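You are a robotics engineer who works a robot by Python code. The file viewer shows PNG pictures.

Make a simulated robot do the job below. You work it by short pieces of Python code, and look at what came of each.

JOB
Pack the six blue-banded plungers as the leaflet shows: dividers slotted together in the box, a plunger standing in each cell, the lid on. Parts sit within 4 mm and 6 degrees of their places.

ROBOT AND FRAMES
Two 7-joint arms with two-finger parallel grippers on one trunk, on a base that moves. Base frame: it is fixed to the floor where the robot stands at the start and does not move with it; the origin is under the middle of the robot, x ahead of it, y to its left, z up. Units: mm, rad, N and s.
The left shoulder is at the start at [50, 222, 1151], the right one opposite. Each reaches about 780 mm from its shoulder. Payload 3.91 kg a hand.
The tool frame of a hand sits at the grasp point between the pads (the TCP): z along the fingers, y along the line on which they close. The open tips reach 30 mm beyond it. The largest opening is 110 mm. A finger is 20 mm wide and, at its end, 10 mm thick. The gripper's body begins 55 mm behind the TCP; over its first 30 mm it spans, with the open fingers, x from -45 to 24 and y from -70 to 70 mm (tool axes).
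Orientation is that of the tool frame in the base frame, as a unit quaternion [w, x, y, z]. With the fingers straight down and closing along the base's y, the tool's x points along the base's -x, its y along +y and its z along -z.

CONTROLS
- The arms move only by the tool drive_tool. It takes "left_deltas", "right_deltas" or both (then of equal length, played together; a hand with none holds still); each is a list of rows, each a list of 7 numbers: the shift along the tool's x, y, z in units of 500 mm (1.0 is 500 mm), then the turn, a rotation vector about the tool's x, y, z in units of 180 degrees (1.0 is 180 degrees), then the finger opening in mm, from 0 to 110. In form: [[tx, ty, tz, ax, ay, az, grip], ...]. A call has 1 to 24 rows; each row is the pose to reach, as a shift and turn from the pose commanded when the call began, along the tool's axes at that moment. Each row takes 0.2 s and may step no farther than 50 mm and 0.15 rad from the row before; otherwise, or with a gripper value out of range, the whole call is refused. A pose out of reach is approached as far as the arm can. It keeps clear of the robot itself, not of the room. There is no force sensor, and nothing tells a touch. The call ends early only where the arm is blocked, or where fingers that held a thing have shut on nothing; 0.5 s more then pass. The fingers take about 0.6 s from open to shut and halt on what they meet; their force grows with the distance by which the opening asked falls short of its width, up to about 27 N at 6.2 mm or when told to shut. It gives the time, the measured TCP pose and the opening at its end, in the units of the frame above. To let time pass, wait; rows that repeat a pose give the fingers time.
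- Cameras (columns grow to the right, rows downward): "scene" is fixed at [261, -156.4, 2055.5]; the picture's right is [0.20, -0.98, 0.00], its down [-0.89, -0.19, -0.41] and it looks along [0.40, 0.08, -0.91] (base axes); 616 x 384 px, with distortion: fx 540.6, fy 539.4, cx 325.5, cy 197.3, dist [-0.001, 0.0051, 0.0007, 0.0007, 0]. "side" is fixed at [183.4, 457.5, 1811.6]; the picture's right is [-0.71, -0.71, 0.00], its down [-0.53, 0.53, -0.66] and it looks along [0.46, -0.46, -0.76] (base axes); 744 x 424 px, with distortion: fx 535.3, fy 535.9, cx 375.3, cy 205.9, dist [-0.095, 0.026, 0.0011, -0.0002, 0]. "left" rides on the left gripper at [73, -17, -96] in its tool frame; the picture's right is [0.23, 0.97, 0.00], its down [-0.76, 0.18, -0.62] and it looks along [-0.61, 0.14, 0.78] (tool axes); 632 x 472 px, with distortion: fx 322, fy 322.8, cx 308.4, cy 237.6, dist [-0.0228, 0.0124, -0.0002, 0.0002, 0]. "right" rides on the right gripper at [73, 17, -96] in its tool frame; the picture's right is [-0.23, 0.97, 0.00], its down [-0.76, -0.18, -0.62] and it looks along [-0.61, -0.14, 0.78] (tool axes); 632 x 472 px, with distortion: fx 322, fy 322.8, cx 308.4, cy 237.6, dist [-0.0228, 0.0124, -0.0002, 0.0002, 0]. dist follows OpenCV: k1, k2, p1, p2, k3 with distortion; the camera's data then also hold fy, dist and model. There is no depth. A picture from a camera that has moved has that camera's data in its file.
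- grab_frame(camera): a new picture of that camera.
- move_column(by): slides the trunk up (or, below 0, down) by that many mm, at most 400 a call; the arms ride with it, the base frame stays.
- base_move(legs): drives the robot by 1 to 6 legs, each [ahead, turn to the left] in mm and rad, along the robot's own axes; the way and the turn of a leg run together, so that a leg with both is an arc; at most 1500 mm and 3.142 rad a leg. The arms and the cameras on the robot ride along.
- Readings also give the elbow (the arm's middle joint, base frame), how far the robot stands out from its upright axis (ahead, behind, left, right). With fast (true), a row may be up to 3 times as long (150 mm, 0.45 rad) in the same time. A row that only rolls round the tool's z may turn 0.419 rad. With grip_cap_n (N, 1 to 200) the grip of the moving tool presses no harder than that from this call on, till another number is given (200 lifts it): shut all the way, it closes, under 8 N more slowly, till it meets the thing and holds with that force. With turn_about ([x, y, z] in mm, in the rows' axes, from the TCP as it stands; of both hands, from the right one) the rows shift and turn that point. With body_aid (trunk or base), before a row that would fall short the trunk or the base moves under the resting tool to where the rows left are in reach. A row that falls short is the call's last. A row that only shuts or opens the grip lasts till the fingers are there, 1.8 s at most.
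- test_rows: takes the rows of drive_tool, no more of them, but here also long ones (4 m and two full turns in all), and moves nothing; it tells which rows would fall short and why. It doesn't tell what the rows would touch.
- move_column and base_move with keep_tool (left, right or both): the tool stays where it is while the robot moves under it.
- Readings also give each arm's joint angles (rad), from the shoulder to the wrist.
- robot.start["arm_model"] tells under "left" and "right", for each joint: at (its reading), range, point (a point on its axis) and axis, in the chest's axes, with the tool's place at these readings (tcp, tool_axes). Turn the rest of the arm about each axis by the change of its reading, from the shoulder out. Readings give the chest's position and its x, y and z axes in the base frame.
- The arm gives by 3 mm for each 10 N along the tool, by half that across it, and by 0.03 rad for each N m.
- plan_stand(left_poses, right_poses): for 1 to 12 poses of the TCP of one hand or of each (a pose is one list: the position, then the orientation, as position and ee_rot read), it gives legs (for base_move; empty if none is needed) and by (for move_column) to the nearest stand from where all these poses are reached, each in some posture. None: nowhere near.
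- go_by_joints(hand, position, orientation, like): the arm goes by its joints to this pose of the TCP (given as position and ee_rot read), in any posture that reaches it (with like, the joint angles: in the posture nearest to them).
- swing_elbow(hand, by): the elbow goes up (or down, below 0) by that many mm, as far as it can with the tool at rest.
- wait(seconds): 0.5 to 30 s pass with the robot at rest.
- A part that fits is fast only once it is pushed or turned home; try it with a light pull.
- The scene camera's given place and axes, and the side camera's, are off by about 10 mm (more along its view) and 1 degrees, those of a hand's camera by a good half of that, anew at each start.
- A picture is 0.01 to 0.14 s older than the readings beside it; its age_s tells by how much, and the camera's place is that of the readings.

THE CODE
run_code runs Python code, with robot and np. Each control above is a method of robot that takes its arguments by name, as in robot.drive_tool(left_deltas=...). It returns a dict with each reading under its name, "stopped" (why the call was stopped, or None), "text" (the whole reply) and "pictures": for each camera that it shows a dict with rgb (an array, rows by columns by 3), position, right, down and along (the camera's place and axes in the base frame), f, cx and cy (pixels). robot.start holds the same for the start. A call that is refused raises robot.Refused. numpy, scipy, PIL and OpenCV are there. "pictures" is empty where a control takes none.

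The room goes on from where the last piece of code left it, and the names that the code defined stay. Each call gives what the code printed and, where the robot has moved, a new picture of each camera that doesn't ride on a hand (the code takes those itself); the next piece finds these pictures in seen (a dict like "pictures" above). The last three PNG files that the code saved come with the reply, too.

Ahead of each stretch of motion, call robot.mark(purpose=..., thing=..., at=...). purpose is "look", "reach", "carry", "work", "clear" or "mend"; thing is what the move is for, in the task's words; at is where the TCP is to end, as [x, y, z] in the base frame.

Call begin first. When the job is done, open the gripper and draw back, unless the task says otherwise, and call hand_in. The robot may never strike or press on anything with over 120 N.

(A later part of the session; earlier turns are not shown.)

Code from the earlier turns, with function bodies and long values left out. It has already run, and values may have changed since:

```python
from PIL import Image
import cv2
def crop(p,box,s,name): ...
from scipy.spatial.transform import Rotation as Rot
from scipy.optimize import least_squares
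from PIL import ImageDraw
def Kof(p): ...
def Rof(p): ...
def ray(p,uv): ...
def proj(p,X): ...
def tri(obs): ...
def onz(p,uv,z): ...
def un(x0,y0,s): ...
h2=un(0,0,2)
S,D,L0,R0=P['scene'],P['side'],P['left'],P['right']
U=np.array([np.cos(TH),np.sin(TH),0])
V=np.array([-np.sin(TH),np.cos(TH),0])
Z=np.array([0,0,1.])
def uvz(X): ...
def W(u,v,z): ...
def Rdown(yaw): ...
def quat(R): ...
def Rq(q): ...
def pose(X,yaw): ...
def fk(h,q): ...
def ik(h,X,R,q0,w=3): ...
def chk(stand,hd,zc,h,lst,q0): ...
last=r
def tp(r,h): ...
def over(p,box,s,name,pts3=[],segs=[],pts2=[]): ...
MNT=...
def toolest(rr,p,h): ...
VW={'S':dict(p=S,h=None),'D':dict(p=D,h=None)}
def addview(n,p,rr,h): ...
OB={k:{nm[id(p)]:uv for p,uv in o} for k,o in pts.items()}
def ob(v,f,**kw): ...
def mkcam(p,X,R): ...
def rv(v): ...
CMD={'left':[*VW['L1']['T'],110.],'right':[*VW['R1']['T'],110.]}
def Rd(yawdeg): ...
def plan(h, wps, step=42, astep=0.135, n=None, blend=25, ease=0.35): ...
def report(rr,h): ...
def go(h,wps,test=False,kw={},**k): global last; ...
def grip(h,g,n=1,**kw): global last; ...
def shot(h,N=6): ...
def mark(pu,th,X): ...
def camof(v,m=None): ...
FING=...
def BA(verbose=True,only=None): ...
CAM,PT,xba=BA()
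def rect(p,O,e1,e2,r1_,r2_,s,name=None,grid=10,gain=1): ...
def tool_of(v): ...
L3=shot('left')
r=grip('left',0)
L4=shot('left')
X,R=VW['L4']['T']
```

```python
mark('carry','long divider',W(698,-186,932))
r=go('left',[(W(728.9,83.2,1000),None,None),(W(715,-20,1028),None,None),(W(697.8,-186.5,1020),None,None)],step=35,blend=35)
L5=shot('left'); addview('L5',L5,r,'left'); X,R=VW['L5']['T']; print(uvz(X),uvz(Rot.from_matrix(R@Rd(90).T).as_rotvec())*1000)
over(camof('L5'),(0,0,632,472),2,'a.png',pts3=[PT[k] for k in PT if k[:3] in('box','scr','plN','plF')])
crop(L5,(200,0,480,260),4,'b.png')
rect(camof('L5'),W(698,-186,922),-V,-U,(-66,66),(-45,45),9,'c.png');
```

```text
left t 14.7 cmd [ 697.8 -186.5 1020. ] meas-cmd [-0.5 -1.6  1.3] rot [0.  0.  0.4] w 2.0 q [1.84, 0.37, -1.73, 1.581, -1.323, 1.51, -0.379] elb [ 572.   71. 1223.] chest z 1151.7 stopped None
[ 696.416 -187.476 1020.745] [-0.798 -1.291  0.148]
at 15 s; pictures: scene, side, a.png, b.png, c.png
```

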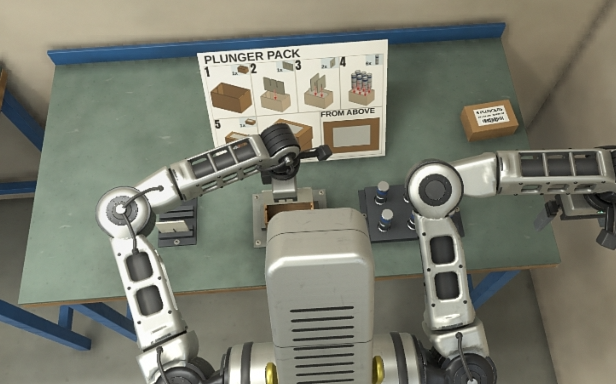

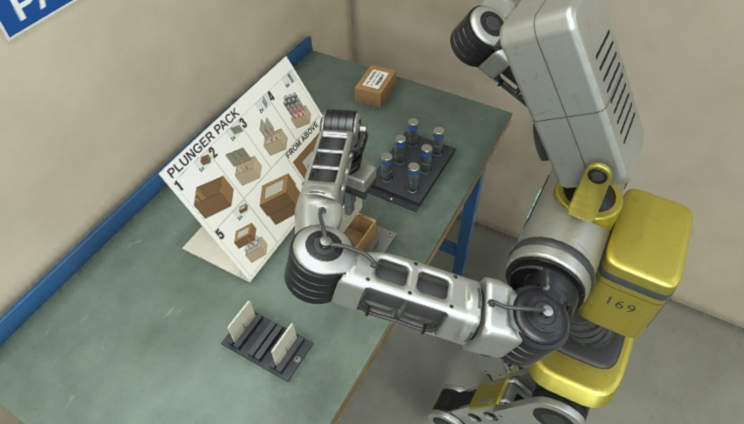

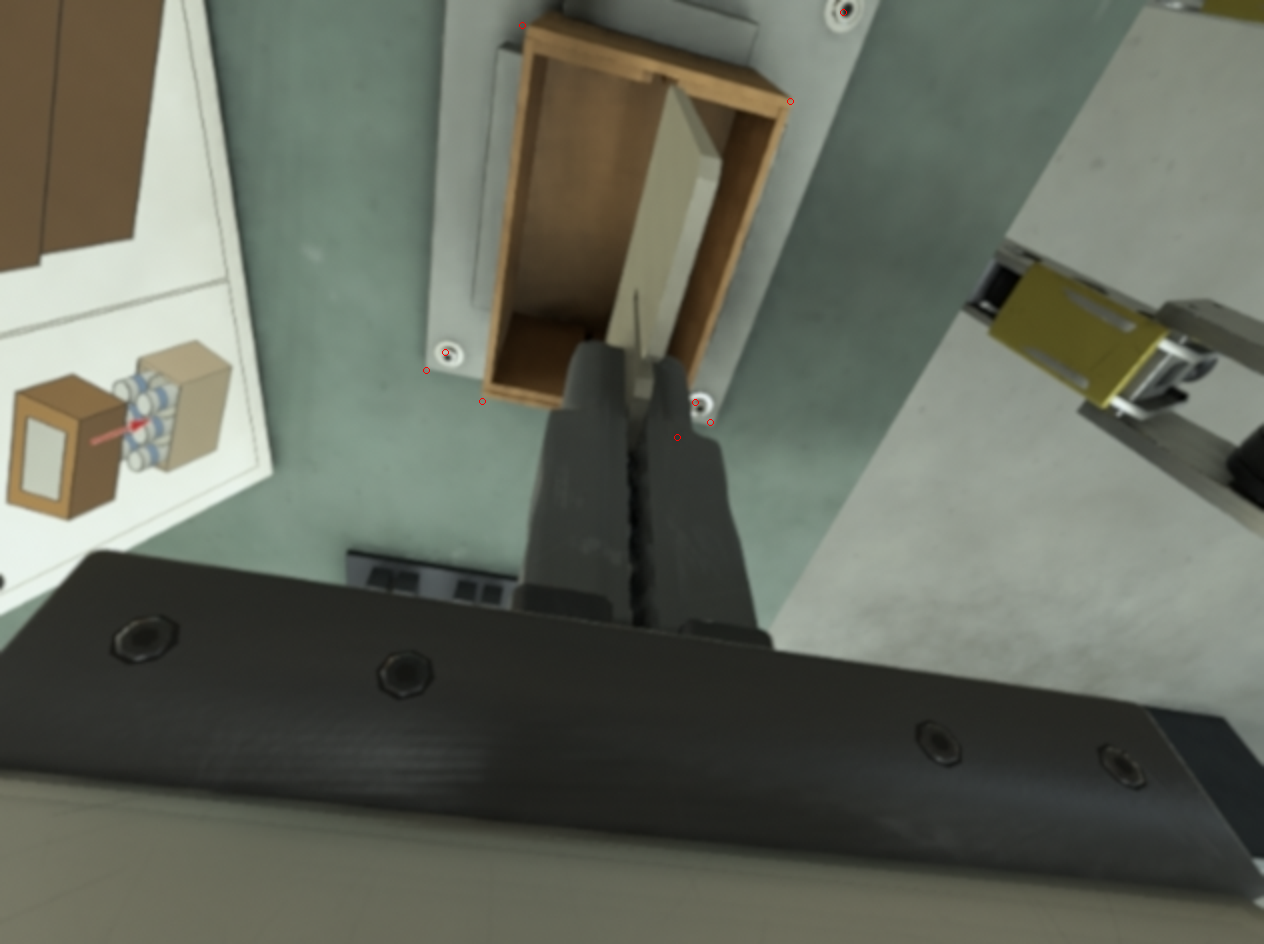

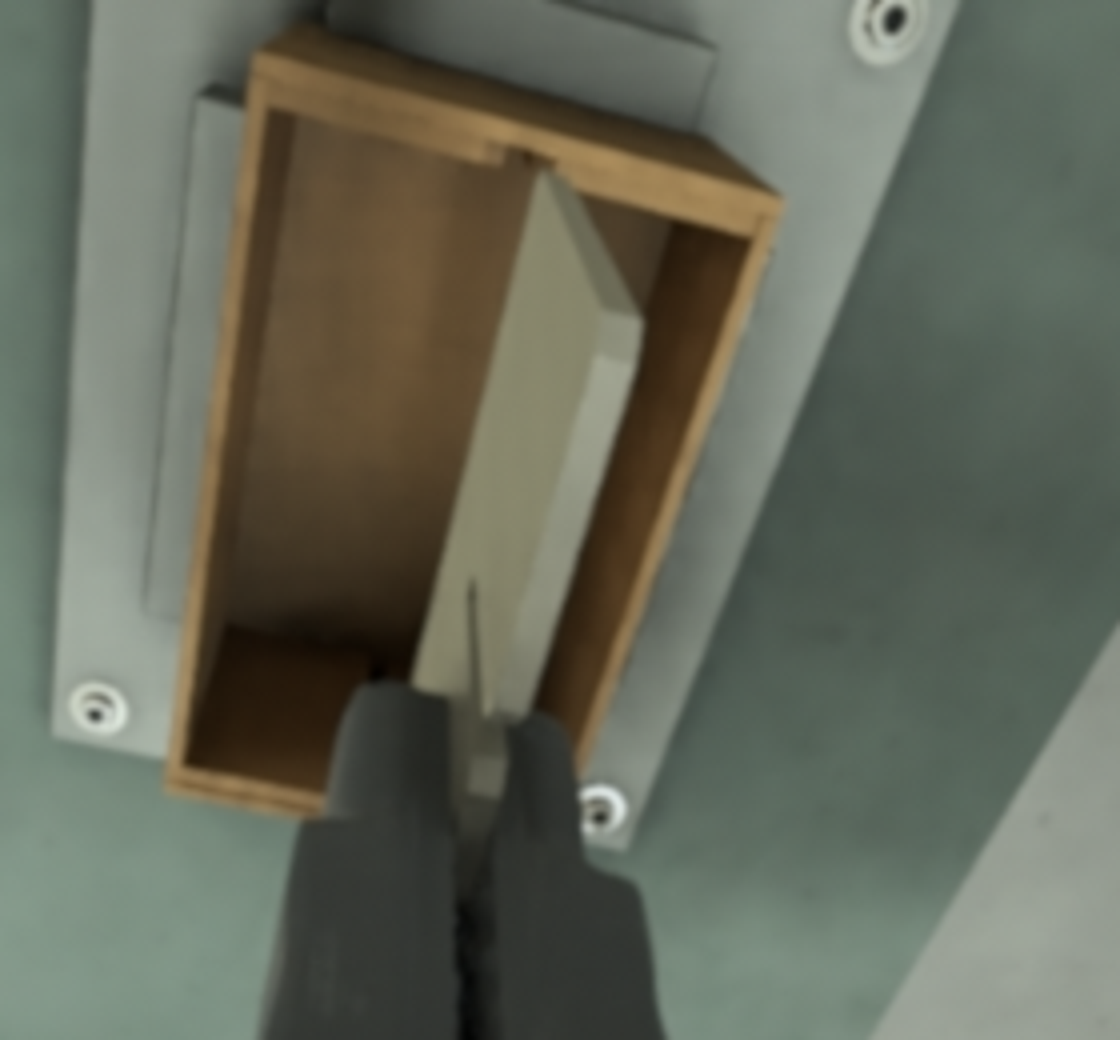

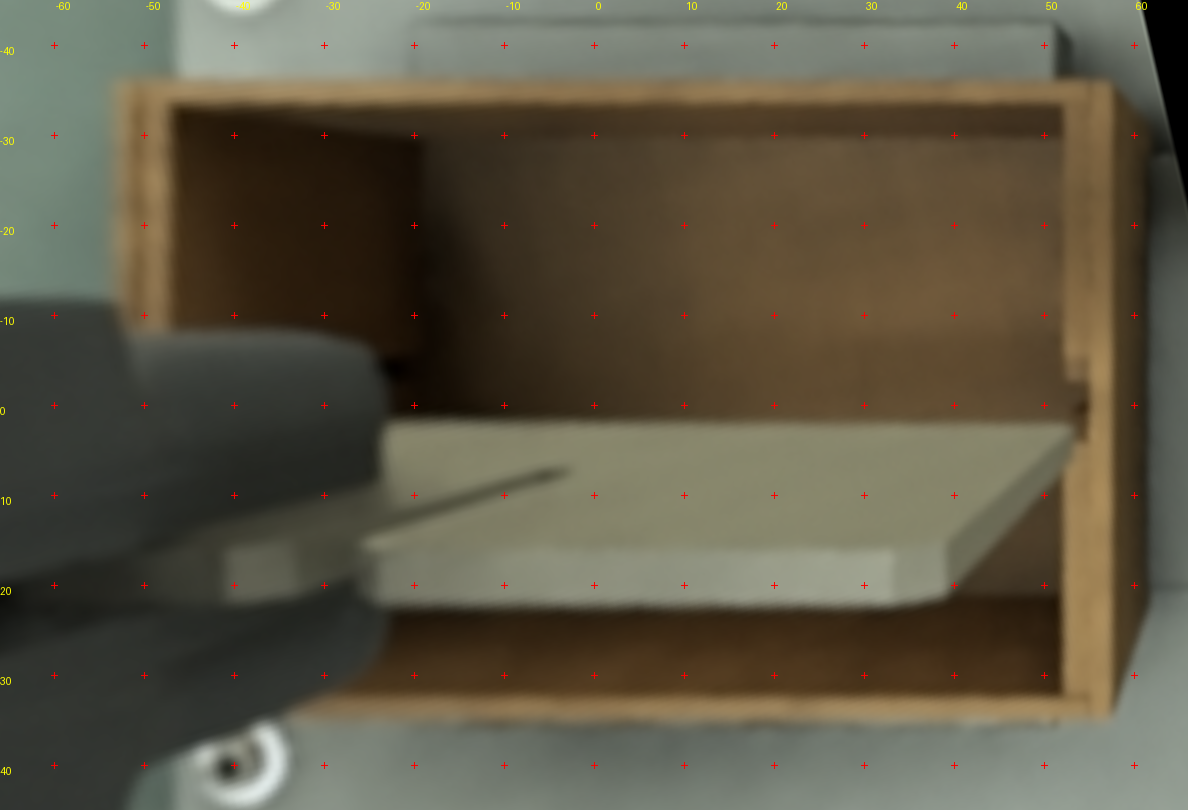

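```python
from scipy.ndimage import map_coordinates, gaussian_filter1d
PR={}
def par(n,v,s): PR[n]=[np.atleast_1d(np.array(v,float)).copy(),np.atleast_1d(np.array(v,float)).copy(),np.broadcast_to(np.array(s,float),np.atleast_1d(v).shape).copy()]
def Q(): return {k:v[0] for k,v in PR.items()}
for h,m in (('left',xba[:6]),('right',xba[6:12])):
    par('m'+h,np.zeros(6),[4]*3+[.008]*3); PR['m'+h][0][:]=np.r_[m[:3]*4,m[3:]*.008]
def regview(v): par('e'+v,np.zeros(6),[.7]*3+[.0012]*3)
for v in ['L0','L1','L2','L3','L5','R1']: regview(v)
def Tool(q,v): X,R=VW[v]['T']; e=q['e'+v]; return X+e[:3],rv(e[3:])@R
def Cam(q,v):
    X,R=Tool(q,v); h=VW[v]['h']; m=q['m'+h]; return mkcam(VW[v]['p'],X+R@(MNT[h][0]+m[:3]),R@rv(m[3:])@MNT[h][1])
RT=np.array([U,V,Z]).T
def Obj(q,o,v):
    a=q[o]
    if o.startswith('H'): X,R=Tool(q,v); return X+R@a[:3],R@rv(a[3:6])@HR[o]
    return RT@a[:3],RT@rv(a[3:6])
HR={}
EDG=[]; PTS=[]; CON=[]
def measure(E,srch):
    q=Q(); c=Cam(q,E['v']); O,R=Obj(q,E['o'],E['v']); A,B=[O+R@np.array(x,float) for x in E['f'](q)]
    a,b=proj(c,[A,B]); Lp=np.linalg.norm(b-a); n=int(np.clip(Lp/8,1,10)); im=c.get('f32',c['rgb'].astype(np.float32)); out=[]
    s=np.arange(-srch-2,srch+2.01,.1)
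    for i in range(n):
        t=np.linspace(i/n,(i+1)/n,8)[:,None]; uv=proj(c,A+t*(B-A)); d=uv[-1]-uv[0]; d/=np.linalg.norm(d); nn=np.array([-d[1],d[0]])
        g=uv[:,None]+s[None,:,None]*nn
        if g.min()<1 or g[...,0].max()>im.shape[1]-2 or g[...,1].max()>im.shape[0]-2: continue
        pr=cv2.remap(im,g[...,0].astype(np.float32),g[...,1].astype(np.float32),cv2.INTER_CUBIC).mean(0)
        gr=np.linalg.norm(gaussian_filter1d(pr,5,axis=0,order=1),axis=1)*10
        ok=[j for j in range(1,len(s)-1) if abs(s[j])<=srch and gr[j]>=gr[j-1] and gr[j]>=gr[j+1] and gr[j]>2.5]
        if not ok: continue
        j=max(ok,key=lambda j:gr[j]*np.exp(-.5*(s[j]/srch)**2)); out.append(uv.mean(0)+s[j]*nn)
    E['uv']=np.array(out).reshape(-1,2)
    E['n']=np.c_[cv2.undistortPoints(E['uv'][:,None],Kof(c),np.array(c['dist'],float))[:,0],np.ones(len(out))] if out else np.zeros((0,3))
def edge(v,o,name,f,sg=.35): EDG.append(dict(v=v,o=o,name=name,f=f,sg=sg))
def fingres(q):
    g=q['fing']; o=[]
    for h in FING:
        m=q['m'+h]; c=mkcam(L0,MNT[h][0]+m[:3],rv(m[3:])@MNT[h][1])
        o.append(((proj(c,[(a*g[0],b*(w/2+g[1]),g[2]) for (a,b,w),uv in FING[h]])-np.array([uv for _,uv in FING[h]]))/.8).ravel())
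    return np.concatenate(o)
par('fing',[9.3,.7,30],[1,.5,.7]); CON.append(fingres)
def resid(q,Es,Ps,detail=False):
    C={};Ob={};out=[]
    for E in Es+Ps:
        v,o=E['v'],E['o']
        if v not in C: c=Cam(q,v); C[v]=(c['position'],np.array([c['right'],c['down'],c['along']]),c)
        if (v,o) not in Ob: O,R=Obj(q,o,v); Ob[v,o]=(C[v][1]@(O-C[v][0]),C[v][1]@R,O,R)
        t,R,Ow,Rw=Ob[v,o]
        if 'px' in E: e=(proj(C[v][2],Ow+Rw@np.array(E['f'](q),float))[0]-E['px']); out.append(e if detail else e/E['sg']); continue
        A,B=E['f'](q); a=t+R@A; b=t+R@B; l=np.array([a[1]*b[2]-a[2]*b[1],a[2]*b[0]-a[0]*b[2],a[0]*b[1]-a[1]*b[0]]); e=322*(E['n']@l)/np.hypot(l[0],l[1])
        out.append(e if detail else e/(E['sg']*np.sqrt(max(1,len(e)/3))))
    return out
def solve(free=None,views=None,srch=(3,2,1.5),show=True,cons=True):
    free=list(PR) if free is None else free
    Es=[E for E in EDG if views is None or E['v'] in views]; Ps=[E for E in PTS if views is None or E['v'] in views]
    sz=np.cumsum([0]+[len(PR[k][0]) for k in free]); mu=np.concatenate([PR[k][1] for k in free]); sg=np.concatenate([PR[k][2] for k in free])
    def unp(x):
        q=Q(); y=mu+sg*x
        for i,k in enumerate(free): q[k]=y[sz[i]:sz[i+1]]
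        return q
    def f(x): q=unp(x); return np.concatenate([x]+resid(q,Es,Ps)+([c(q) for c in CON] if cons else []))
    for s_ in srch:
        if s_:
            for E in Es: measure(E,s_)
        s=least_squares(f,(np.concatenate([PR[k][0] for k in free])-mu)/sg,loss='soft_l1',f_scale=1.5,max_nfev=15); q=unp(s.x)
        for k in free: PR[k][0]=q[k].copy()
    sd_=np.sqrt(np.diag(np.linalg.inv(s.jac.T@s.jac)))*sg
    if show:
        for i,k in enumerate(free):
            sc_=np.array([1,1,1,1e3,1e3,1e3]) if len(PR[k][0])==6 and k[0]!='d' else 1
            print(k,(PR[k][0]*sc_).round(2),'+-',(sd_[sz[i]:sz[i+1]]*sc_).round(2))
        print([(E['v'],E['o'],E['name'],len(e),round(float(e.mean()),2) if len(e) else None,round(float(e.std()),2) if len(e) else None) for E,e in zip(Es+Ps,resid(Q(),Es,Ps,True)) if len(e)==0 or np.sqrt((e**2).mean())>.35])
def showfit(v,box,s,name):
    q=Q(); segs=[];p2=[]
    for E in EDG:
        if E['v']==v:
            O,R=Obj(q,E['o'],v); segs.append([O+R@np.array(x,float) for x in E['f'](q)]); p2+=list(E.get('uv',[]))
    over(Cam(q,v),box,s,name,segs=segs,pts2=p2)
# box: origin at the rim's centre
par('box',[698.3,-187,919,0,0,0],[5,5,5,.001,.001,.02]); par('dbox',[36.3,56.3,33.3,50.5,62],[2,2,2,2,6])
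par('plate',[698.3,-187,853,0,0,0],[5,5,5,.0003,.0003,.02]); par('dplate',[69,89,59,79,1.5],[3,3,3,3,1])
def boxedges(v,**k):
    for nme,rs in k.items():
        kind,side=nme[0],nme[1]; sgn=1 if side in 'FL' else -1
        for a,b in rs:
            def f(q,kind=kind,side=side,sgn=sgn,a=a,b=b):
                d=q['dbox']; z=-d[4] if kind=='f' else 0
                hu,hv=(d[0],d[1]) if kind=='o' else (q['dplate'][:2] if kind=='p' else (d[2],d[3]))
                return ((sgn*hu,a,z),(sgn*hu,b,z)) if side in 'FN' else ((a,sgn*hv,z),(b,sgn*hv,z))
            edge(v,'plate' if kind=='p' else 'box',nme,f,.7 if kind in 'fp' else .3)
def screws(v,**k):
    for nme,uv in k.items():
        PTS.append(dict(v=v,o='plate',name=nme,px=np.array(uv),sg=.5,f=lambda q,nme=nme:(q['dplate'][2]*(1 if nme[0]=='F' else -1),q['dplate'][3]*(1 if nme[1]=='L' else -1),q['dplate'][4])))
def corners(v,**k):
    for nme,uv in k.items():
        PTS.append(dict(v=v,o='box',name=nme,px=np.array(uv),sg=1.,f=lambda q,nme=nme:(q['dbox'][0]*(1 if nme[0]=='F' else -1),q['dbox'][1]*(1 if nme[1]=='L' else -1),0)))
f5=un(200,0,4)
screws('L5',FL=f5(98,708),NL=f5(600,809),NR=f5(890,24)); corners('L5',FR=f5(253,50),NR=f5(784,201),FL=f5(165,796))
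screws('L1',FL=OB['screwFL']['L1'],NL=OB['screwNL']['L1'],NR=OB['screwNR']['L1']); corners('L1',NR=OB['boxNR']['L1'],NL=OB['boxNL']['L1'],FL=OB['boxFL']['L1'])
screws('L0',FL=OB['screwFL']['L0'],NL=OB['screwNL']['L0'])
solve(srch=(0,),show=False)
boxedges('L5',oF=[(-52,52)],iF=[(-47,47)],oN=[(-52,22)],iN=[(-47,22)],oR=[(-33,33)],iR=[(8,30),(-30,-10)],oL=[(16,33)],iL=[(13,30)],fF=[(-40,25)],fN=[(-46,-36)],pF=[(-55,85)],pN=[(-75,85)],pL=[(48,66)])
boxedges('L1',oF=[(-12,52)],iF=[(-12,47)],oN=[(-52,52)],iN=[(-47,47)],oR=[(-33,30)],iR=[(8,27),(-30,-8)],oL=[(-33,33)],iL=[(8,30),(-30,-8)],fF=[(-45,45)],pN=[(-85,85)],pL=[(-65,65)],pR=[(-65,55)])
# dividers: origin at the top's centre, x across the thickness, y along the length. d: half thickness, half length, flat half length, height
par('dlong',[1.5,53,51,68],[.3,2,2,6]); par('dshort',[1.5,32.7,31,68],[.3,2,2,6])
par('long',[729.6,83,925.7,0,0,0],[3,3,3,.001,.01,.02]);par('far',[779.7,83,925.7,0,0,0],[3,3,3,.001,.01,.02]);par('near',[679.7,83,925.7,0,0,0],[3,3,3,.001,.01,.02])
def divedges(v,o,dn,**k):
    for nme,rs in k.items():
        for a,b in rs:
            def f(q,nme=nme,a=a,b=b):
                t,l,lf,H=q[dn][:4]; s1=1 if nme[1]=='p' else -1
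                if nme[0]=='t': return (s1*t,a,0),(s1*t,b,0)
                if nme[0]=='b': return (s1*t,a,-H),(s1*t,b,-H)
                if nme[0]=='c': return (a,s1*lf,0),(b,s1*lf,0)
                s2=1 if nme[2]=='p' else -1
                return (s1*t,s2*l,-a),(s1*t,s2*l,-b)
            edge(v,o,nme,f,.3)
c_=[(-.6,.6)]
divedges('L2','long','dlong',tp=[(-49,-23),(-11,11),(25,49)],tm=[(-49,-23),(-11,11),(25,49)],cp=c_,cm=c_,vmm=[(8,60)])
divedges('L2','far','dshort',tp=[(-29,29)],tm=[(-29,29)],cp=c_,cm=c_,vpm=[(6,50)],vmp=[(10,50)])
divedges('L2','near','dshort',tp=[(-29,16)],tm=[(-29,18)],cm=c_,vmm=[(6,50)])
divedges('L3','long','dlong',tp=[(-49,-23),(25,49)],tm=[(-49,-23),(25,49)],cm=c_,vmm=[(8,60)],vpp=[(15,55)])
divedges('L3','far','dshort',tp=[(-24,29)],tm=[(-29,29)],cp=c_,vpm=[(6,50)],vmp=[(10,50)])
divedges('L3','near','dshort',tp=[(-29,22)],tm=[(-29,24)],cm=c_,vmm=[(6,50)])
divedges('L1','near','dshort',vpp=[(8,50)],vmm=[(8,50)]) if False else None
for k,o,dn,sg_ in [('nearR','near','dshort',-1),('nearL','near','dshort',1),('longR','long','dlong',-1),('farR','far','dshort',-1),('longL','long','dlong',1),('farL','far','dshort',1)]:
    for v in ('L0','L1'):
        if v in OB[k]: PTS.append(dict(v=v,o=o,name=k,px=OB[k][v],sg=.6,f=lambda q,dn=dn,sg_=sg_:(0,sg_*(q[dn][1]-.3),-.5)))
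import time; t0=time.time(); solve(); print(time.time()-t0)
showfit('L5',(200,0,480,260),4,'a.png');showfit('L3',(150,20,490,320),3.5,'b.png')
```

```text
mleft [ 0.59 -1.56  0.54 -3.81 -3.78 -3.05] +- [0.54 0.32 0.9  1.81 2.01 2.22]
mright [ 3.51  3.08 -4.62 -2.83  1.34  5.61] +- [1.12 1.37 1.14 7.09 7.72 4.96]
eL0 [-0.28  0.03 -0.19 -0.16  0.27  0.12] +- [0.66 0.61 0.64 1.16 1.12 1.13]
eL1 [-0.25  0.31 -0.05  0.88  0.17 -0.35] +- [0.54 0.54 0.55 1.26 1.13 1.08]
eL2 [ 0.   -0.36  0.15 -0.11  0.15  0.17] +- [0.46 0.46 0.54 1.13 1.14 0.98]
eL3 [-0.07 -0.4  -0.3  -0.01 -0.29 -0.13] +- [0.45 0.46 0.49 1.11 1.15 0.98]
eL5 [ 0.68  0.4   0.23  0.44 -0.13  0.01] +- [0.72 0.57 0.56 1.2  1.16 1.11]
eR1 [ 0. -0. -0.  0. -0. -0.] +- [0.7 0.7 0.7 1.2 1.2 1.2]
fing [ 9.29  0.87 30.27] +- [0.16 0.24 0.67]
box [ 699.01 -186.72  917.57   -0.35    0.15   -1.72] +- [0.67 0.61 1.18 1.02 0.97 2.74]
dbox [36.51 56.4  33.75 50.77 60.13] +- [0.15 0.2  0.14 0.18 1.09]
plate [ 698.8  -186.42  853.92   -0.01    0.     -0.48] +- [0.71 0.66 1.45 0.3  0.3  3.07]
dplate [69.77 89.52 59.32 78.75  1.82] +- [0.33 0.46 0.29 0.33 0.7 ]
dlong [ 1.63 53.49 51.22 68.  ] +- [0.03 0.34 0.3  6.  ]
dshort [ 1.62 33.3  31.37 68.  ] +- [0.03 0.23 0.23 6.  ]
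long [729.43  82.88 926.89   0.18   7.44  -1.56] +- [0.45 0.62 1.08 1.   3.51 2.5 ]
far [779.61  83.13 926.2   -0.03  -1.01  -2.18] +- [0.54 0.68 1.1  0.99 3.32 3.07]
near [679.63  82.91 927.26  -0.07   3.19  -1.94] +- [0.5  0.55 1.   0.99 6.59 4.01]
[('L5', 'box', 'oL', 2, 0.97, 0.0), ('L1', 'box', 'iF', 6, -0.4, 0.04), ('L2', 'far', 'cp', 1, -0.45, 0.0), ('L2', 'far', 'vmp', 3, 0.2, 0.67), ('L5', 'box', 'NR', 2, 0.17, 0.81), ('L5', 'box', 'FL', 2, -1.28, 0.67), ('L1', 'box', 'NL', 2, 0.13, 0.59), ('L1', 'box', 'FL', 2, -0.1, 0.52), ('L0', 'plate', 'FL', 2, -0.18, 0.36), ('L1', 'near', 'nearL', 2, -0.09, 0.58), ('L1', 'long', 'longR', 2, 0.45, 0.17)]
5.310715198516846
at 15 s; pictures: a.png, b.png
```

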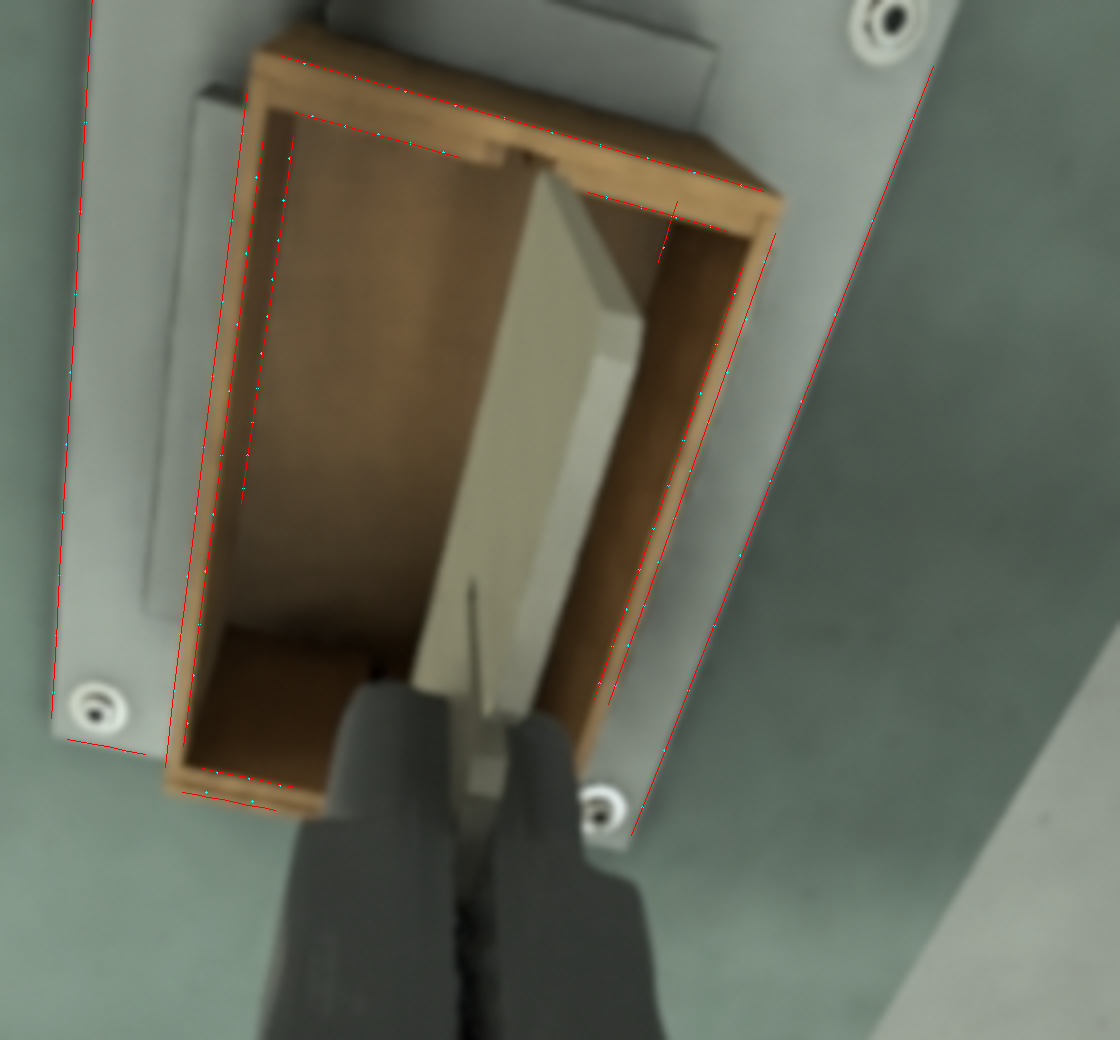

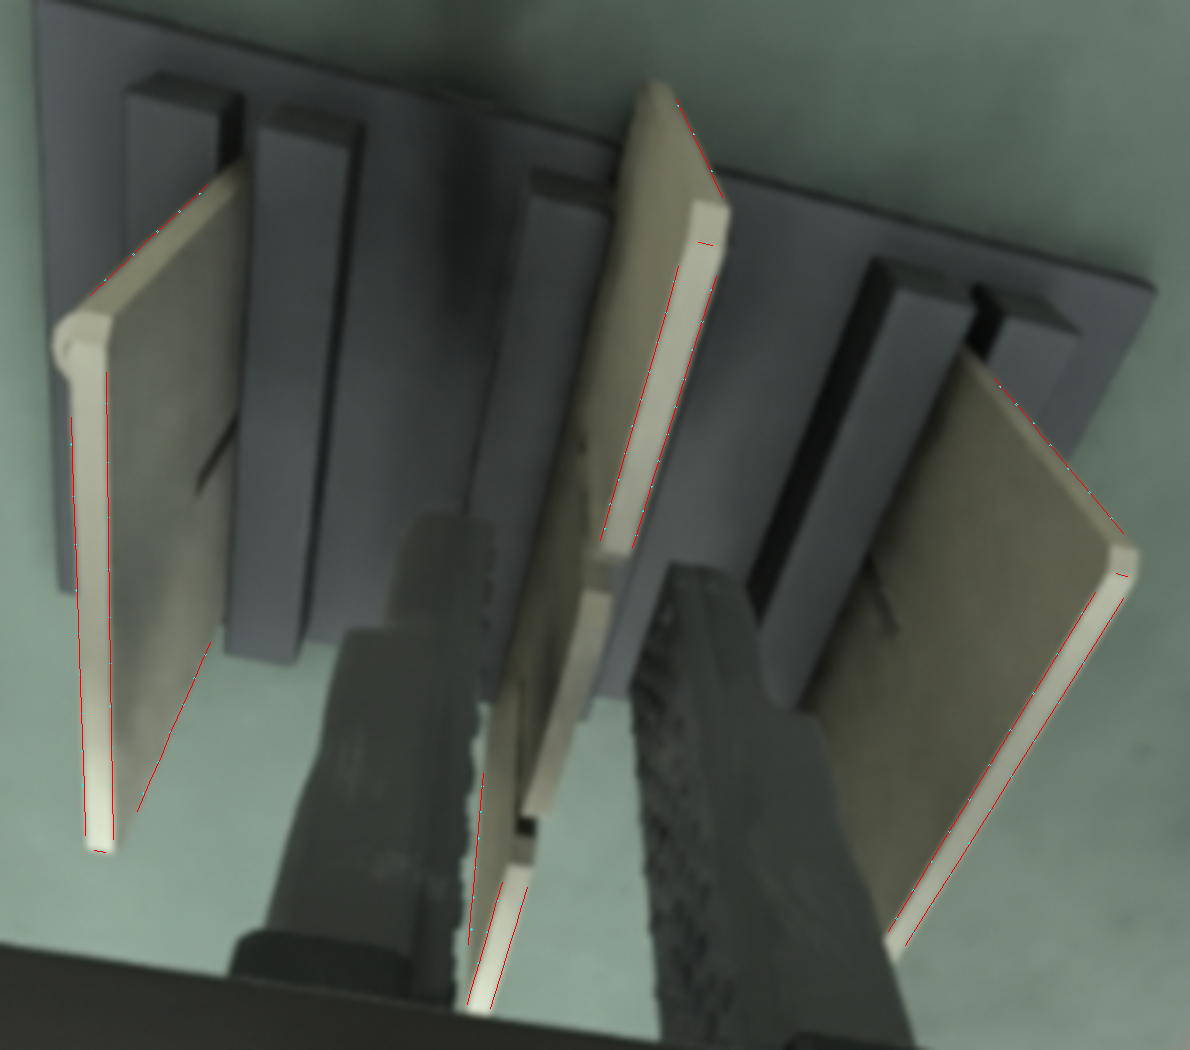

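```python
HR['Hlong']=Rd(90).T@RT
def relpose(q,o,v,H):
    X,R=Tool(q,v); O,Ro=Obj(q,o,v); return np.r_[R.T@(O-X),Rot.from_matrix(R.T@Ro@HR[H].T).as_rotvec()]
a=relpose(Q(),'long','L3','Hlong'); print(a)
par('Hlong',[a[0],0,a[2],0,0,0],[3,.3,3,.003,.02,.003])
CON.append(lambda q:((q['Hlong']-relpose(q,'long','L3','Hlong'))/np.array([.2,1,.3,1,.003,1]))[[0,2,4]])
divedges('L5','Hlong','dlong',tp=[(-49,-28)],tm=[(-49,-23)],cm=c_,vmm=[(8,55)],vpm=[(8,55)],bp=[(-48,8)])
PTS.append(dict(v='L1',o='long',name='botR',px=un(340,100,8)(213,556),sg=.7,f=lambda q:(-1.5,-q['dlong'][1]+.7,-q['dlong'][3]+.7)))
PTS.append(dict(v='L0',o='long',name='botR',px=h2(616,535),sg=1.5,f=lambda q:(-1.5,-q['dlong'][1]+.7,-q['dlong'][3]+.7)))
solve(srch=(2.5,1.5))
def inbox(H,v,P_):
    q=Q(); O,R=Obj(q,H,v); Ob,Rb=Obj(q,'box',v); return np.array([Rb.T@(O+R@np.array(x,float)-Ob) for x in P_])
d=Q()['dlong']; print(inbox('Hlong','L5',[(0,0,0),(0,0,-d[3]),(0,d[1],-d[3]),(0,-d[1],-d[3])]))
print(uvz(Tool(Q(),'L5')[0]))
showfit('L5',(280,20,400,200),6,'a.png')
rect(Cam(Q(),'L0'),W(728,83,926.9),-V,-Z,(-62,62),(-10,85),7,'b.png');
rect(CAM['D'],W(728,83,926.9),-V,-Z,(-62,62),(-10,85),7,'c.png');
```

```text
[ 0.969 -0.785  3.413 -0.009 -0.     0.001]
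mleft [ 0.54 -1.58  0.64 -3.57 -4.16 -4.18] +- [0.52 0.29 0.87 1.67 1.92 2.05]
mright [ 3.45  3.08 -4.56 -2.81  1.4   5.62] +- [1.12 1.37 1.13 7.09 7.72 4.97]
eL0 [-0.3  -0.1  -0.22 -0.28  0.31  0.  ] +- [0.67 0.6  0.64 1.17 1.13 1.12]
eL1 [-0.3   0.27 -0.09  0.85  0.31 -0.39] +- [0.55 0.53 0.55 1.24 1.14 1.09]
eL2 [ 0.01 -0.32  0.15 -0.04  0.1   0.14] +- [0.46 0.45 0.53 1.14 1.14 0.98]
eL3 [-0.07 -0.33 -0.29  0.13 -0.26 -0.09] +- [0.44 0.45 0.48 1.11 1.14 0.98]
eL5 [ 0.78  0.45  0.29  0.43 -0.13 -0.02] +- [0.75 0.57 0.57 1.19 1.16 1.11]
eR1 [-0. -0. -0.  0.  0.  0.] +- [0.7 0.7 0.7 1.2 1.2 1.2]
fing [ 9.27  0.84 30.25] +- [0.16 0.24 0.66]
box [ 699.12 -186.63  917.67   -0.36    0.14   -0.55] +- [0.68 0.61 1.17 1.02 0.97 2.61]
dbox [36.5  56.37 33.73 50.74 60.08] +- [0.15 0.21 0.14 0.18 1.09]
plate [ 698.92 -186.32  854.07   -0.01    0.      0.56] +- [0.72 0.66 1.43 0.3  0.3  2.95]
dplate [69.72 89.49 59.27 78.71  1.84] +- [0.33 0.46 0.29 0.33 0.7 ]
dlong [ 1.61 53.55 51.16 71.57] +- [0.02 0.31 0.29 1.71]
dshort [ 1.62 33.3  31.39 68.  ] +- [0.03 0.23 0.23 6.  ]
long [729.43  82.95 926.88   0.06   5.59  -0.1 ] +- [0.45 0.59 1.   0.98 3.26 2.31]
far [779.62  83.36 926.07  -0.03  -0.75  -1.21] +- [0.53 0.66 1.07 0.99 3.26 2.95]
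near [679.64  82.98 927.21  -0.07   2.92  -0.33] +- [0.49 0.54 0.96 0.99 6.53 3.89]
Hlong [ 1.09 -0.16  3.5   1.1   1.64  2.1 ] +- [0.5  0.19 0.97 2.31 2.91 2.68]
[('L5', 'box', 'oL', 2, 0.93, 0.05), ('L1', 'box', 'iF', 6, -0.4, 0.05), ('L1', 'box', 'oL', 6, -0.34, 0.15), ('L2', 'far', 'cp', 1, -0.5, 0.0), ('L2', 'far', 'vmp', 3, 0.17, 0.66), ('L5', 'box', 'NR', 2, 0.18, 0.82), ('L5', 'box', 'FL', 2, -1.29, 0.67), ('L1', 'box', 'NL', 2, 0.12, 0.6), ('L1', 'box', 'FL', 2, -0.1, 0.53), ('L0', 'plate', 'FL', 2, -0.23, 0.36), ('L1', 'near', 'nearL', 2, -0.01, 0.64), ('L1', 'long', 'longR', 2, 0.47, 0.07), ('L1', 'long', 'botR', 2, -0.52, 0.46), ('L0', 'long', 'botR', 2, 0.32, 0.26)]
[[ -1.672  -1.752  99.865]
 [ -1.473  -1.874  28.292]
 [ -1.397  51.679  28.201]
 [ -1.549 -55.427  28.383]]
[ 697.295 -187.262 1021.038]
at 15 s; pictures: a.png, b.png, c.png
```

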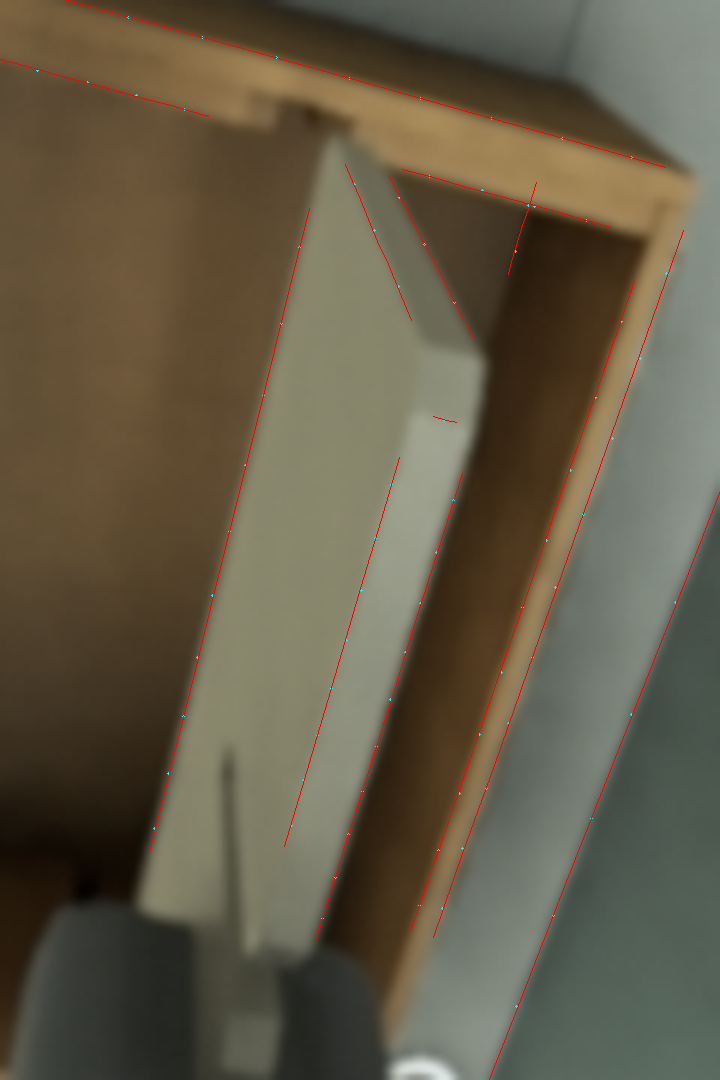

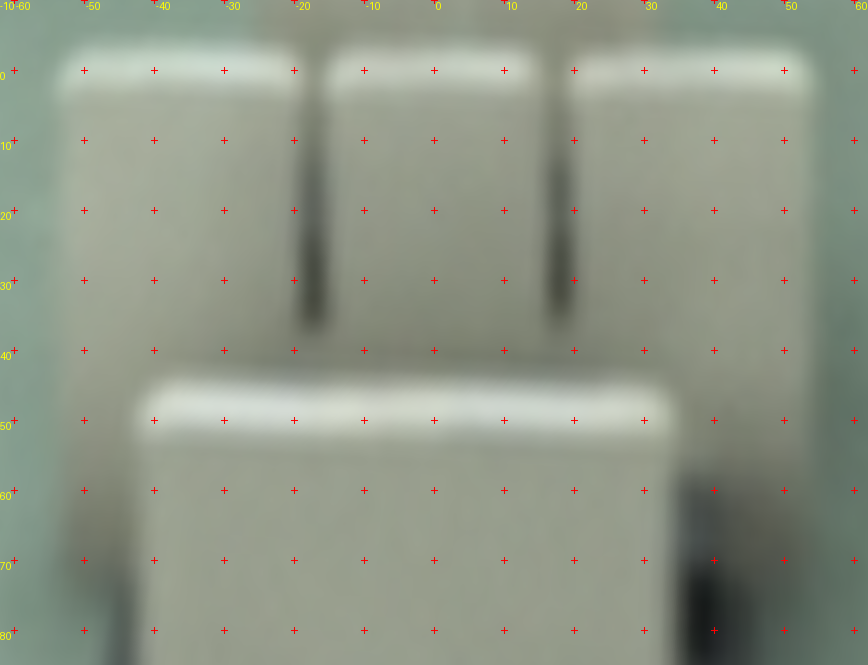

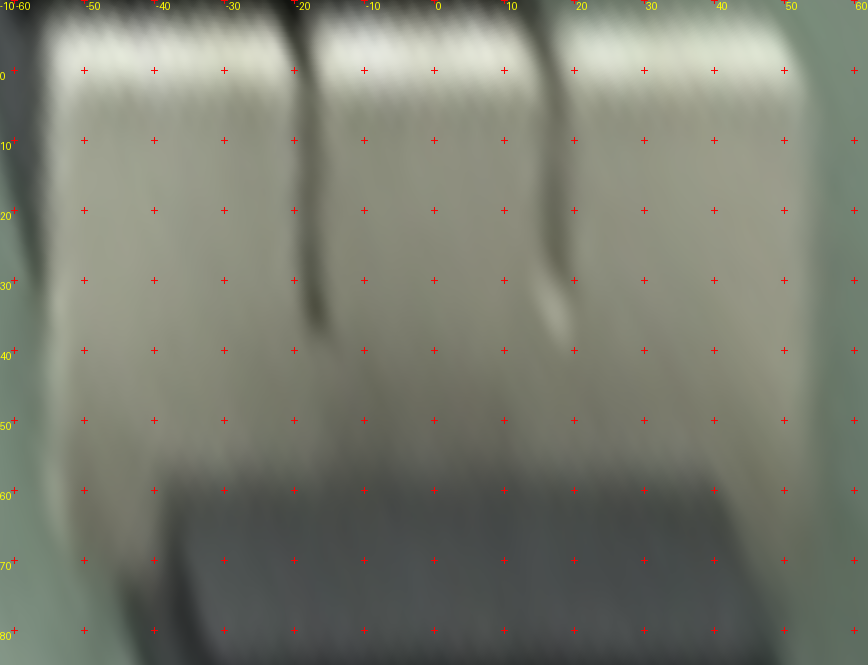

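```python
def rel(h,du,dv,dz): return CMD[h][0]+W(du,dv,dz)
def look(n,h,rr=None):
    p=shot(h); addview(n,p,rr or last,h); regview(n); return p
r=go('left',[(rel('left',1.55,1.8,-23.5),None,None)],n=3)
L6=look('L6','left')
boxedges('L6',oF=[(-52,52)],iF=[(-47,47)],oN=[(-52,22)],iN=[(-47,22)],oR=[(-33,33)],iR=[(8,30),(-30,-10)],iL=[(16,30)],fF=[(-40,25)],fN=[(-42,-32)],pF=[(-55,85)],pN=[(-75,85)])
solve(free=['eL6'],views=['L6'],show=False)
divedges('L6','Hlong','dlong',tp=[(-49,-28)],tm=[(-49,-23)],cm=c_,vmm=[(8,55)],vpm=[(8,55)],bp=[(-48,8)])
solve(srch=(1.5,))
d=Q()['dlong']; print(inbox('Hlong','L6',[(0,0,0),(0,0,-d[3]),(0,d[1],-d[3]),(0,-d[1],-d[3])]))
showfit('L6',(200,0,480,260),4,'a.png'); crop(L6,(300,20,380,90),12,'b.png')
```

```text
left t 15.6 cmd [ 699.3 -184.7  996.5] meas-cmd [ 0.4  1.1 -1.5] rot [0.  0.  0.4] w 2.0 q [1.798, 0.379, -1.756, 1.59, -1.363, 1.468, -0.38] elb [ 575.   73. 1212.] chest z 1151.7 stopped None
mleft [ 0.54 -1.58  0.57 -3.7  -3.76 -3.86] +- [0.51 0.28 0.86 1.53 1.8  1.92]
mright [ 3.48  3.08 -4.6  -2.81  1.38  5.62] +- [1.12 1.37 1.12 7.09 7.72 4.96]
eL0 [-0.31 -0.06 -0.19 -0.24  0.29  0.04] +- [0.66 0.59 0.64 1.16 1.12 1.12]
eL1 [-0.31  0.3  -0.28  0.96  0.35 -0.39] +- [0.54 0.52 0.53 1.27 1.14 1.07]
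eL2 [-0.06 -0.29  0.13 -0.04  0.07  0.19] +- [0.46 0.44 0.53 1.14 1.14 0.98]
eL3 [-0.14 -0.33 -0.34  0.11 -0.21 -0.14] +- [0.44 0.44 0.48 1.1  1.14 0.98]
eL5 [ 0.37  0.63  0.15  0.55 -0.1   0.19] +- [0.51 0.47 0.46 1.2  1.12 1.02]
eR1 [-0.  0.  0. -0.  0. -0.] +- [0.7 0.7 0.7 1.2 1.2 1.2]
fing [ 9.28  0.86 30.26] +- [0.16 0.23 0.66]
box [ 698.78 -186.48  917.81   -0.35    0.2    -0.3 ] +- [0.48 0.53 1.02 1.01 0.95 2.26]
dbox [36.41 56.28 33.72 50.7  59.81] +- [0.13 0.18 0.12 0.16 0.92]
plate [ 698.58 -186.17  854.16   -0.01    0.      0.33] +- [0.53 0.58 1.26 0.3  0.3  2.72]
dplate [69.66 89.43 59.22 78.65  1.86] +- [0.28 0.44 0.27 0.3  0.68]
dlong [ 1.6  53.61 51.18 71.74] +- [0.02 0.3  0.29 1.62]
dshort [ 1.62 33.33 31.4  68.  ] +- [0.03 0.23 0.23 6.  ]
long [729.36  82.97 926.87   0.08   5.88  -0.51] +- [0.44 0.58 1.   0.98 3.14 2.2 ]
far [779.57  83.37 926.02  -0.02  -0.88  -1.51] +- [0.53 0.65 1.07 0.99 3.19 2.87]
near [679.54  83.02 927.16  -0.07   3.13  -1.19] +- [0.48 0.53 0.96 0.99 6.47 3.79]
Hlong [ 1.07 -0.16  3.46  0.88  1.38  2.44] +- [0.49 0.18 0.97 2.21 2.7  2.48]
eL6 [ 0.54 -0.22  0.37 -0.09 -0.11 -0.31] +- [0.51 0.46 0.48 1.16 1.12 1.05]
[('L5', 'box', 'oL', 2, 0.95, 0.05), ('L1', 'box', 'iF', 6, -0.41, 0.01), ('L1', 'box', 'oR', 7, 0.34, 0.09), ('L1', 'box', 'oL', 6, -0.37, 0.15), ('L2', 'far', 'cp', 1, -0.47, 0.0), ('L2', 'far', 'vmp', 3, 0.16, 0.6), ('L5', 'box', 'NR', 2, 0.12, 0.75), ('L5', 'box', 'FL', 2, -1.23, 0.71), ('L1', 'box', 'NL', 2, 0.09, 0.62), ('L1', 'box', 'FL', 2, -0.14, 0.5), ('L0', 'plate', 'FL', 2, -0.23, 0.37), ('L1', 'near', 'nearL', 2, 0.01, 0.65), ('L1', 'long', 'longR', 2, 0.47, 0.01), ('L1', 'long', 'botR', 2, -0.57, 0.42), ('L0', 'long', 'botR', 2, 0.29, 0.25)]
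[[  0.9     1.683  74.411]
 [  1.045   1.503   2.675]
 [  1.157  55.11    2.541]
 [  0.934 -52.103   2.808]]
at 16 s; pictures: scene, side, a.png, b.png
```

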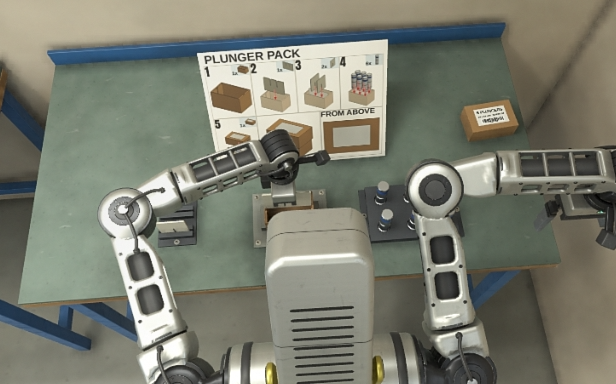

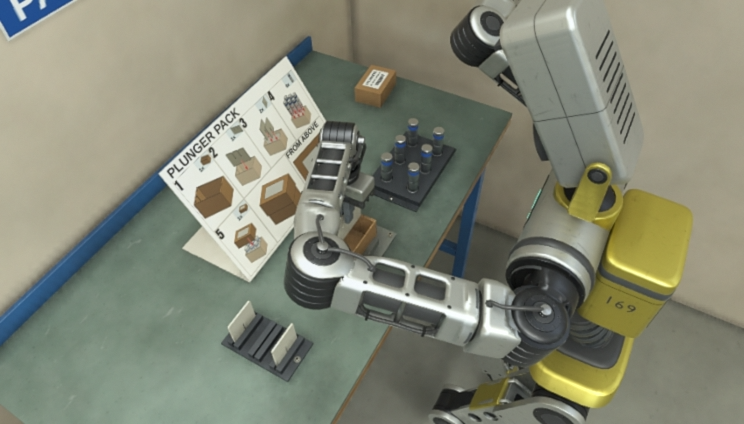

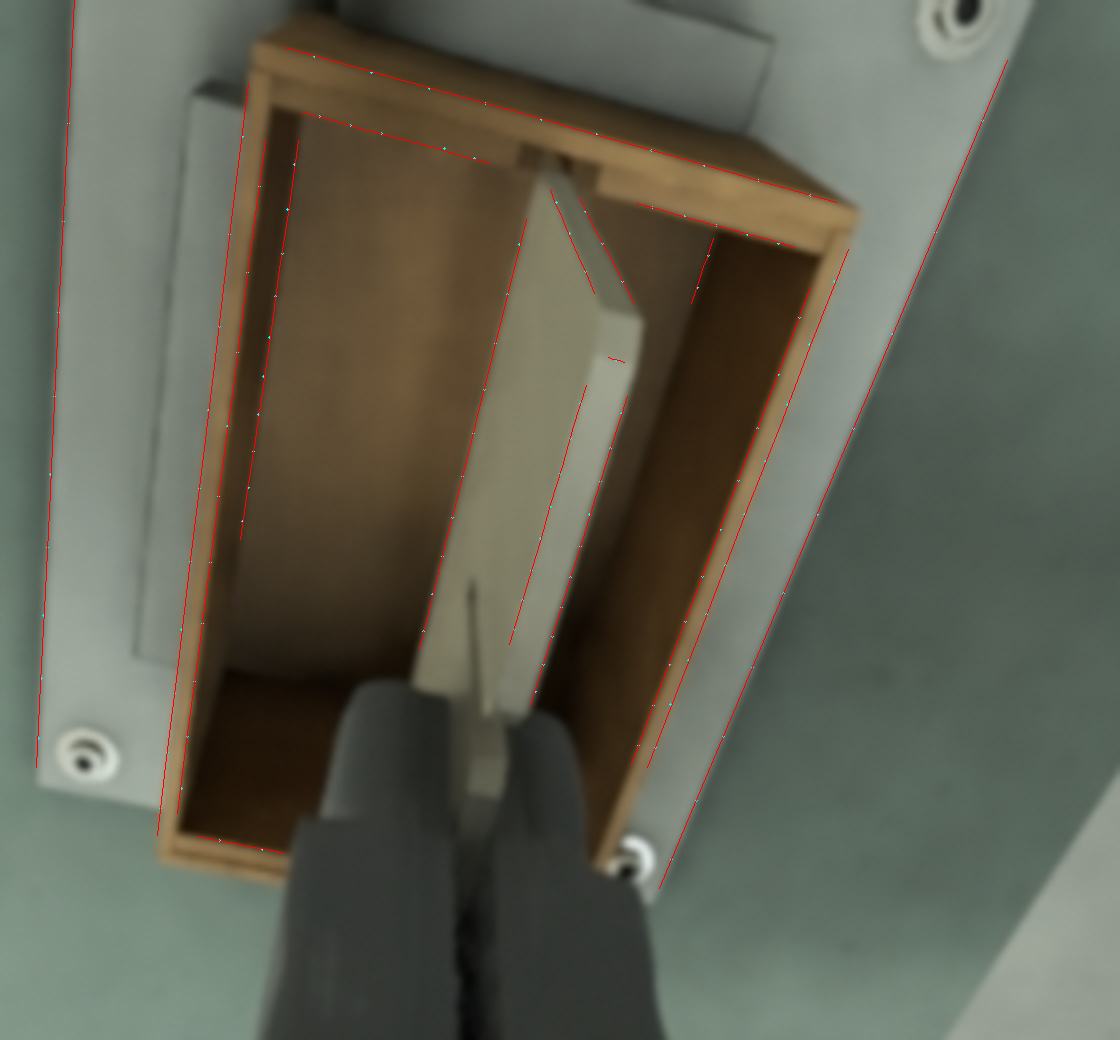

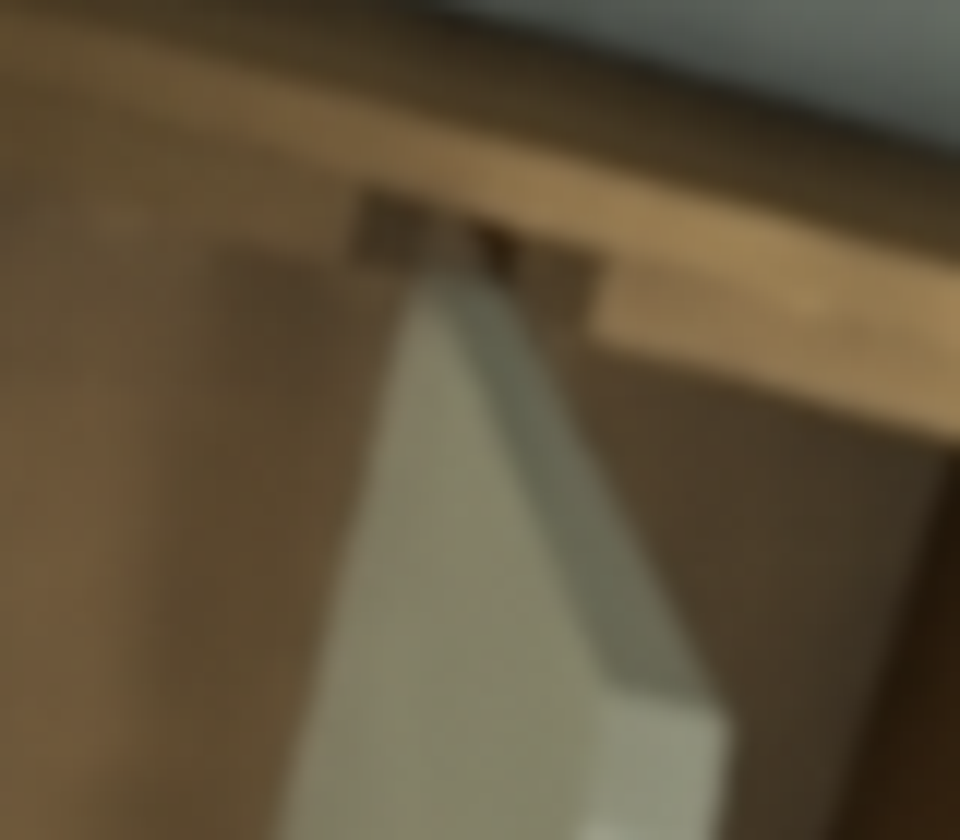

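```python
r=go('left',[(rel('left',-.8,-1.2,-1.5),None,None),(rel('left',-.8,-1.2,-30),None,None)],n=6,ease=.8)
L7=look('L7','left')
def fitL(v,H='Hlong'):
    boxedges(v,oF=[(-52,52)],iF=[(-47,47)],oN=[(-52,22)],iN=[(-47,22)],oR=[(-33,33)],iR=[(8,30),(-30,-10)],iL=[(20,30)],fF=[(-35,25)],pF=[(-55,60)],pN=[(-75,40)])
    solve(free=['e'+v],views=[v],show=True,srch=(4,2,1.5))
fitL('L7')
d=Q()['dlong']; print(inbox('Hlong','L7',[(0,0,0),(0,0,-d[3]),(0,d[1],-d[3]),(0,-d[1],-d[3])]))
divedges('L7','Hlong','dlong',tp=[(-49,-28)],tm=[(-49,-23)],cm=c_,vmm=[(8,35)],vpm=[(8,35)])
for E in EDG[-5:]: measure(E,2)
print([(E['name'],e.round(1)) for E,e in zip(EDG[-5:],resid(Q(),EDG[-5:],[],True))])
showfit('L7',(200,0,480,260),4,'a.png'); del EDG[-5:]
```

```text
left t 16.9 cmd [ 698.5 -185.9  966.5] meas-cmd [-0.4  0.6  1.1] rot [ 0.   0.  -2.4] w 2.0 q [1.749, 0.375, -1.784, 1.602, -1.412, 1.421, -0.367] elb [ 576.   73. 1198.] chest z 1151.7 stopped None
eL7 [ 1.01  0.34 -0.04  0.07  0.64  1.38] +- [0.08 0.06 0.14 1.11 1.14 0.98]
[('L7', 'plate', 'pF', 9, 0.47, 0.07), ('L7', 'plate', 'pN', 10, 0.43, 0.06)]
[[ -0.007   0.433  45.666]
 [  0.077   0.36  -26.071]
 [  0.197  53.967 -26.125]
 [ -0.043 -53.246 -26.016]]
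[('tp', array([ 0.1,  0.1,  0.1, -0.1, -0. ,  0.1, -0. , -0.1])), ('tm', array([ 0.2,  0.2,  0.2,  0.2,  0.1,  0. ,  0. ,  0. , -0.1, -0.1])), ('cm', array([-0.1])), ('vmm', array([-0.1, -0.2])), ('vpm', array([0.1, 0.4]))]
at 17 s; pictures: scene, side, a.png
```

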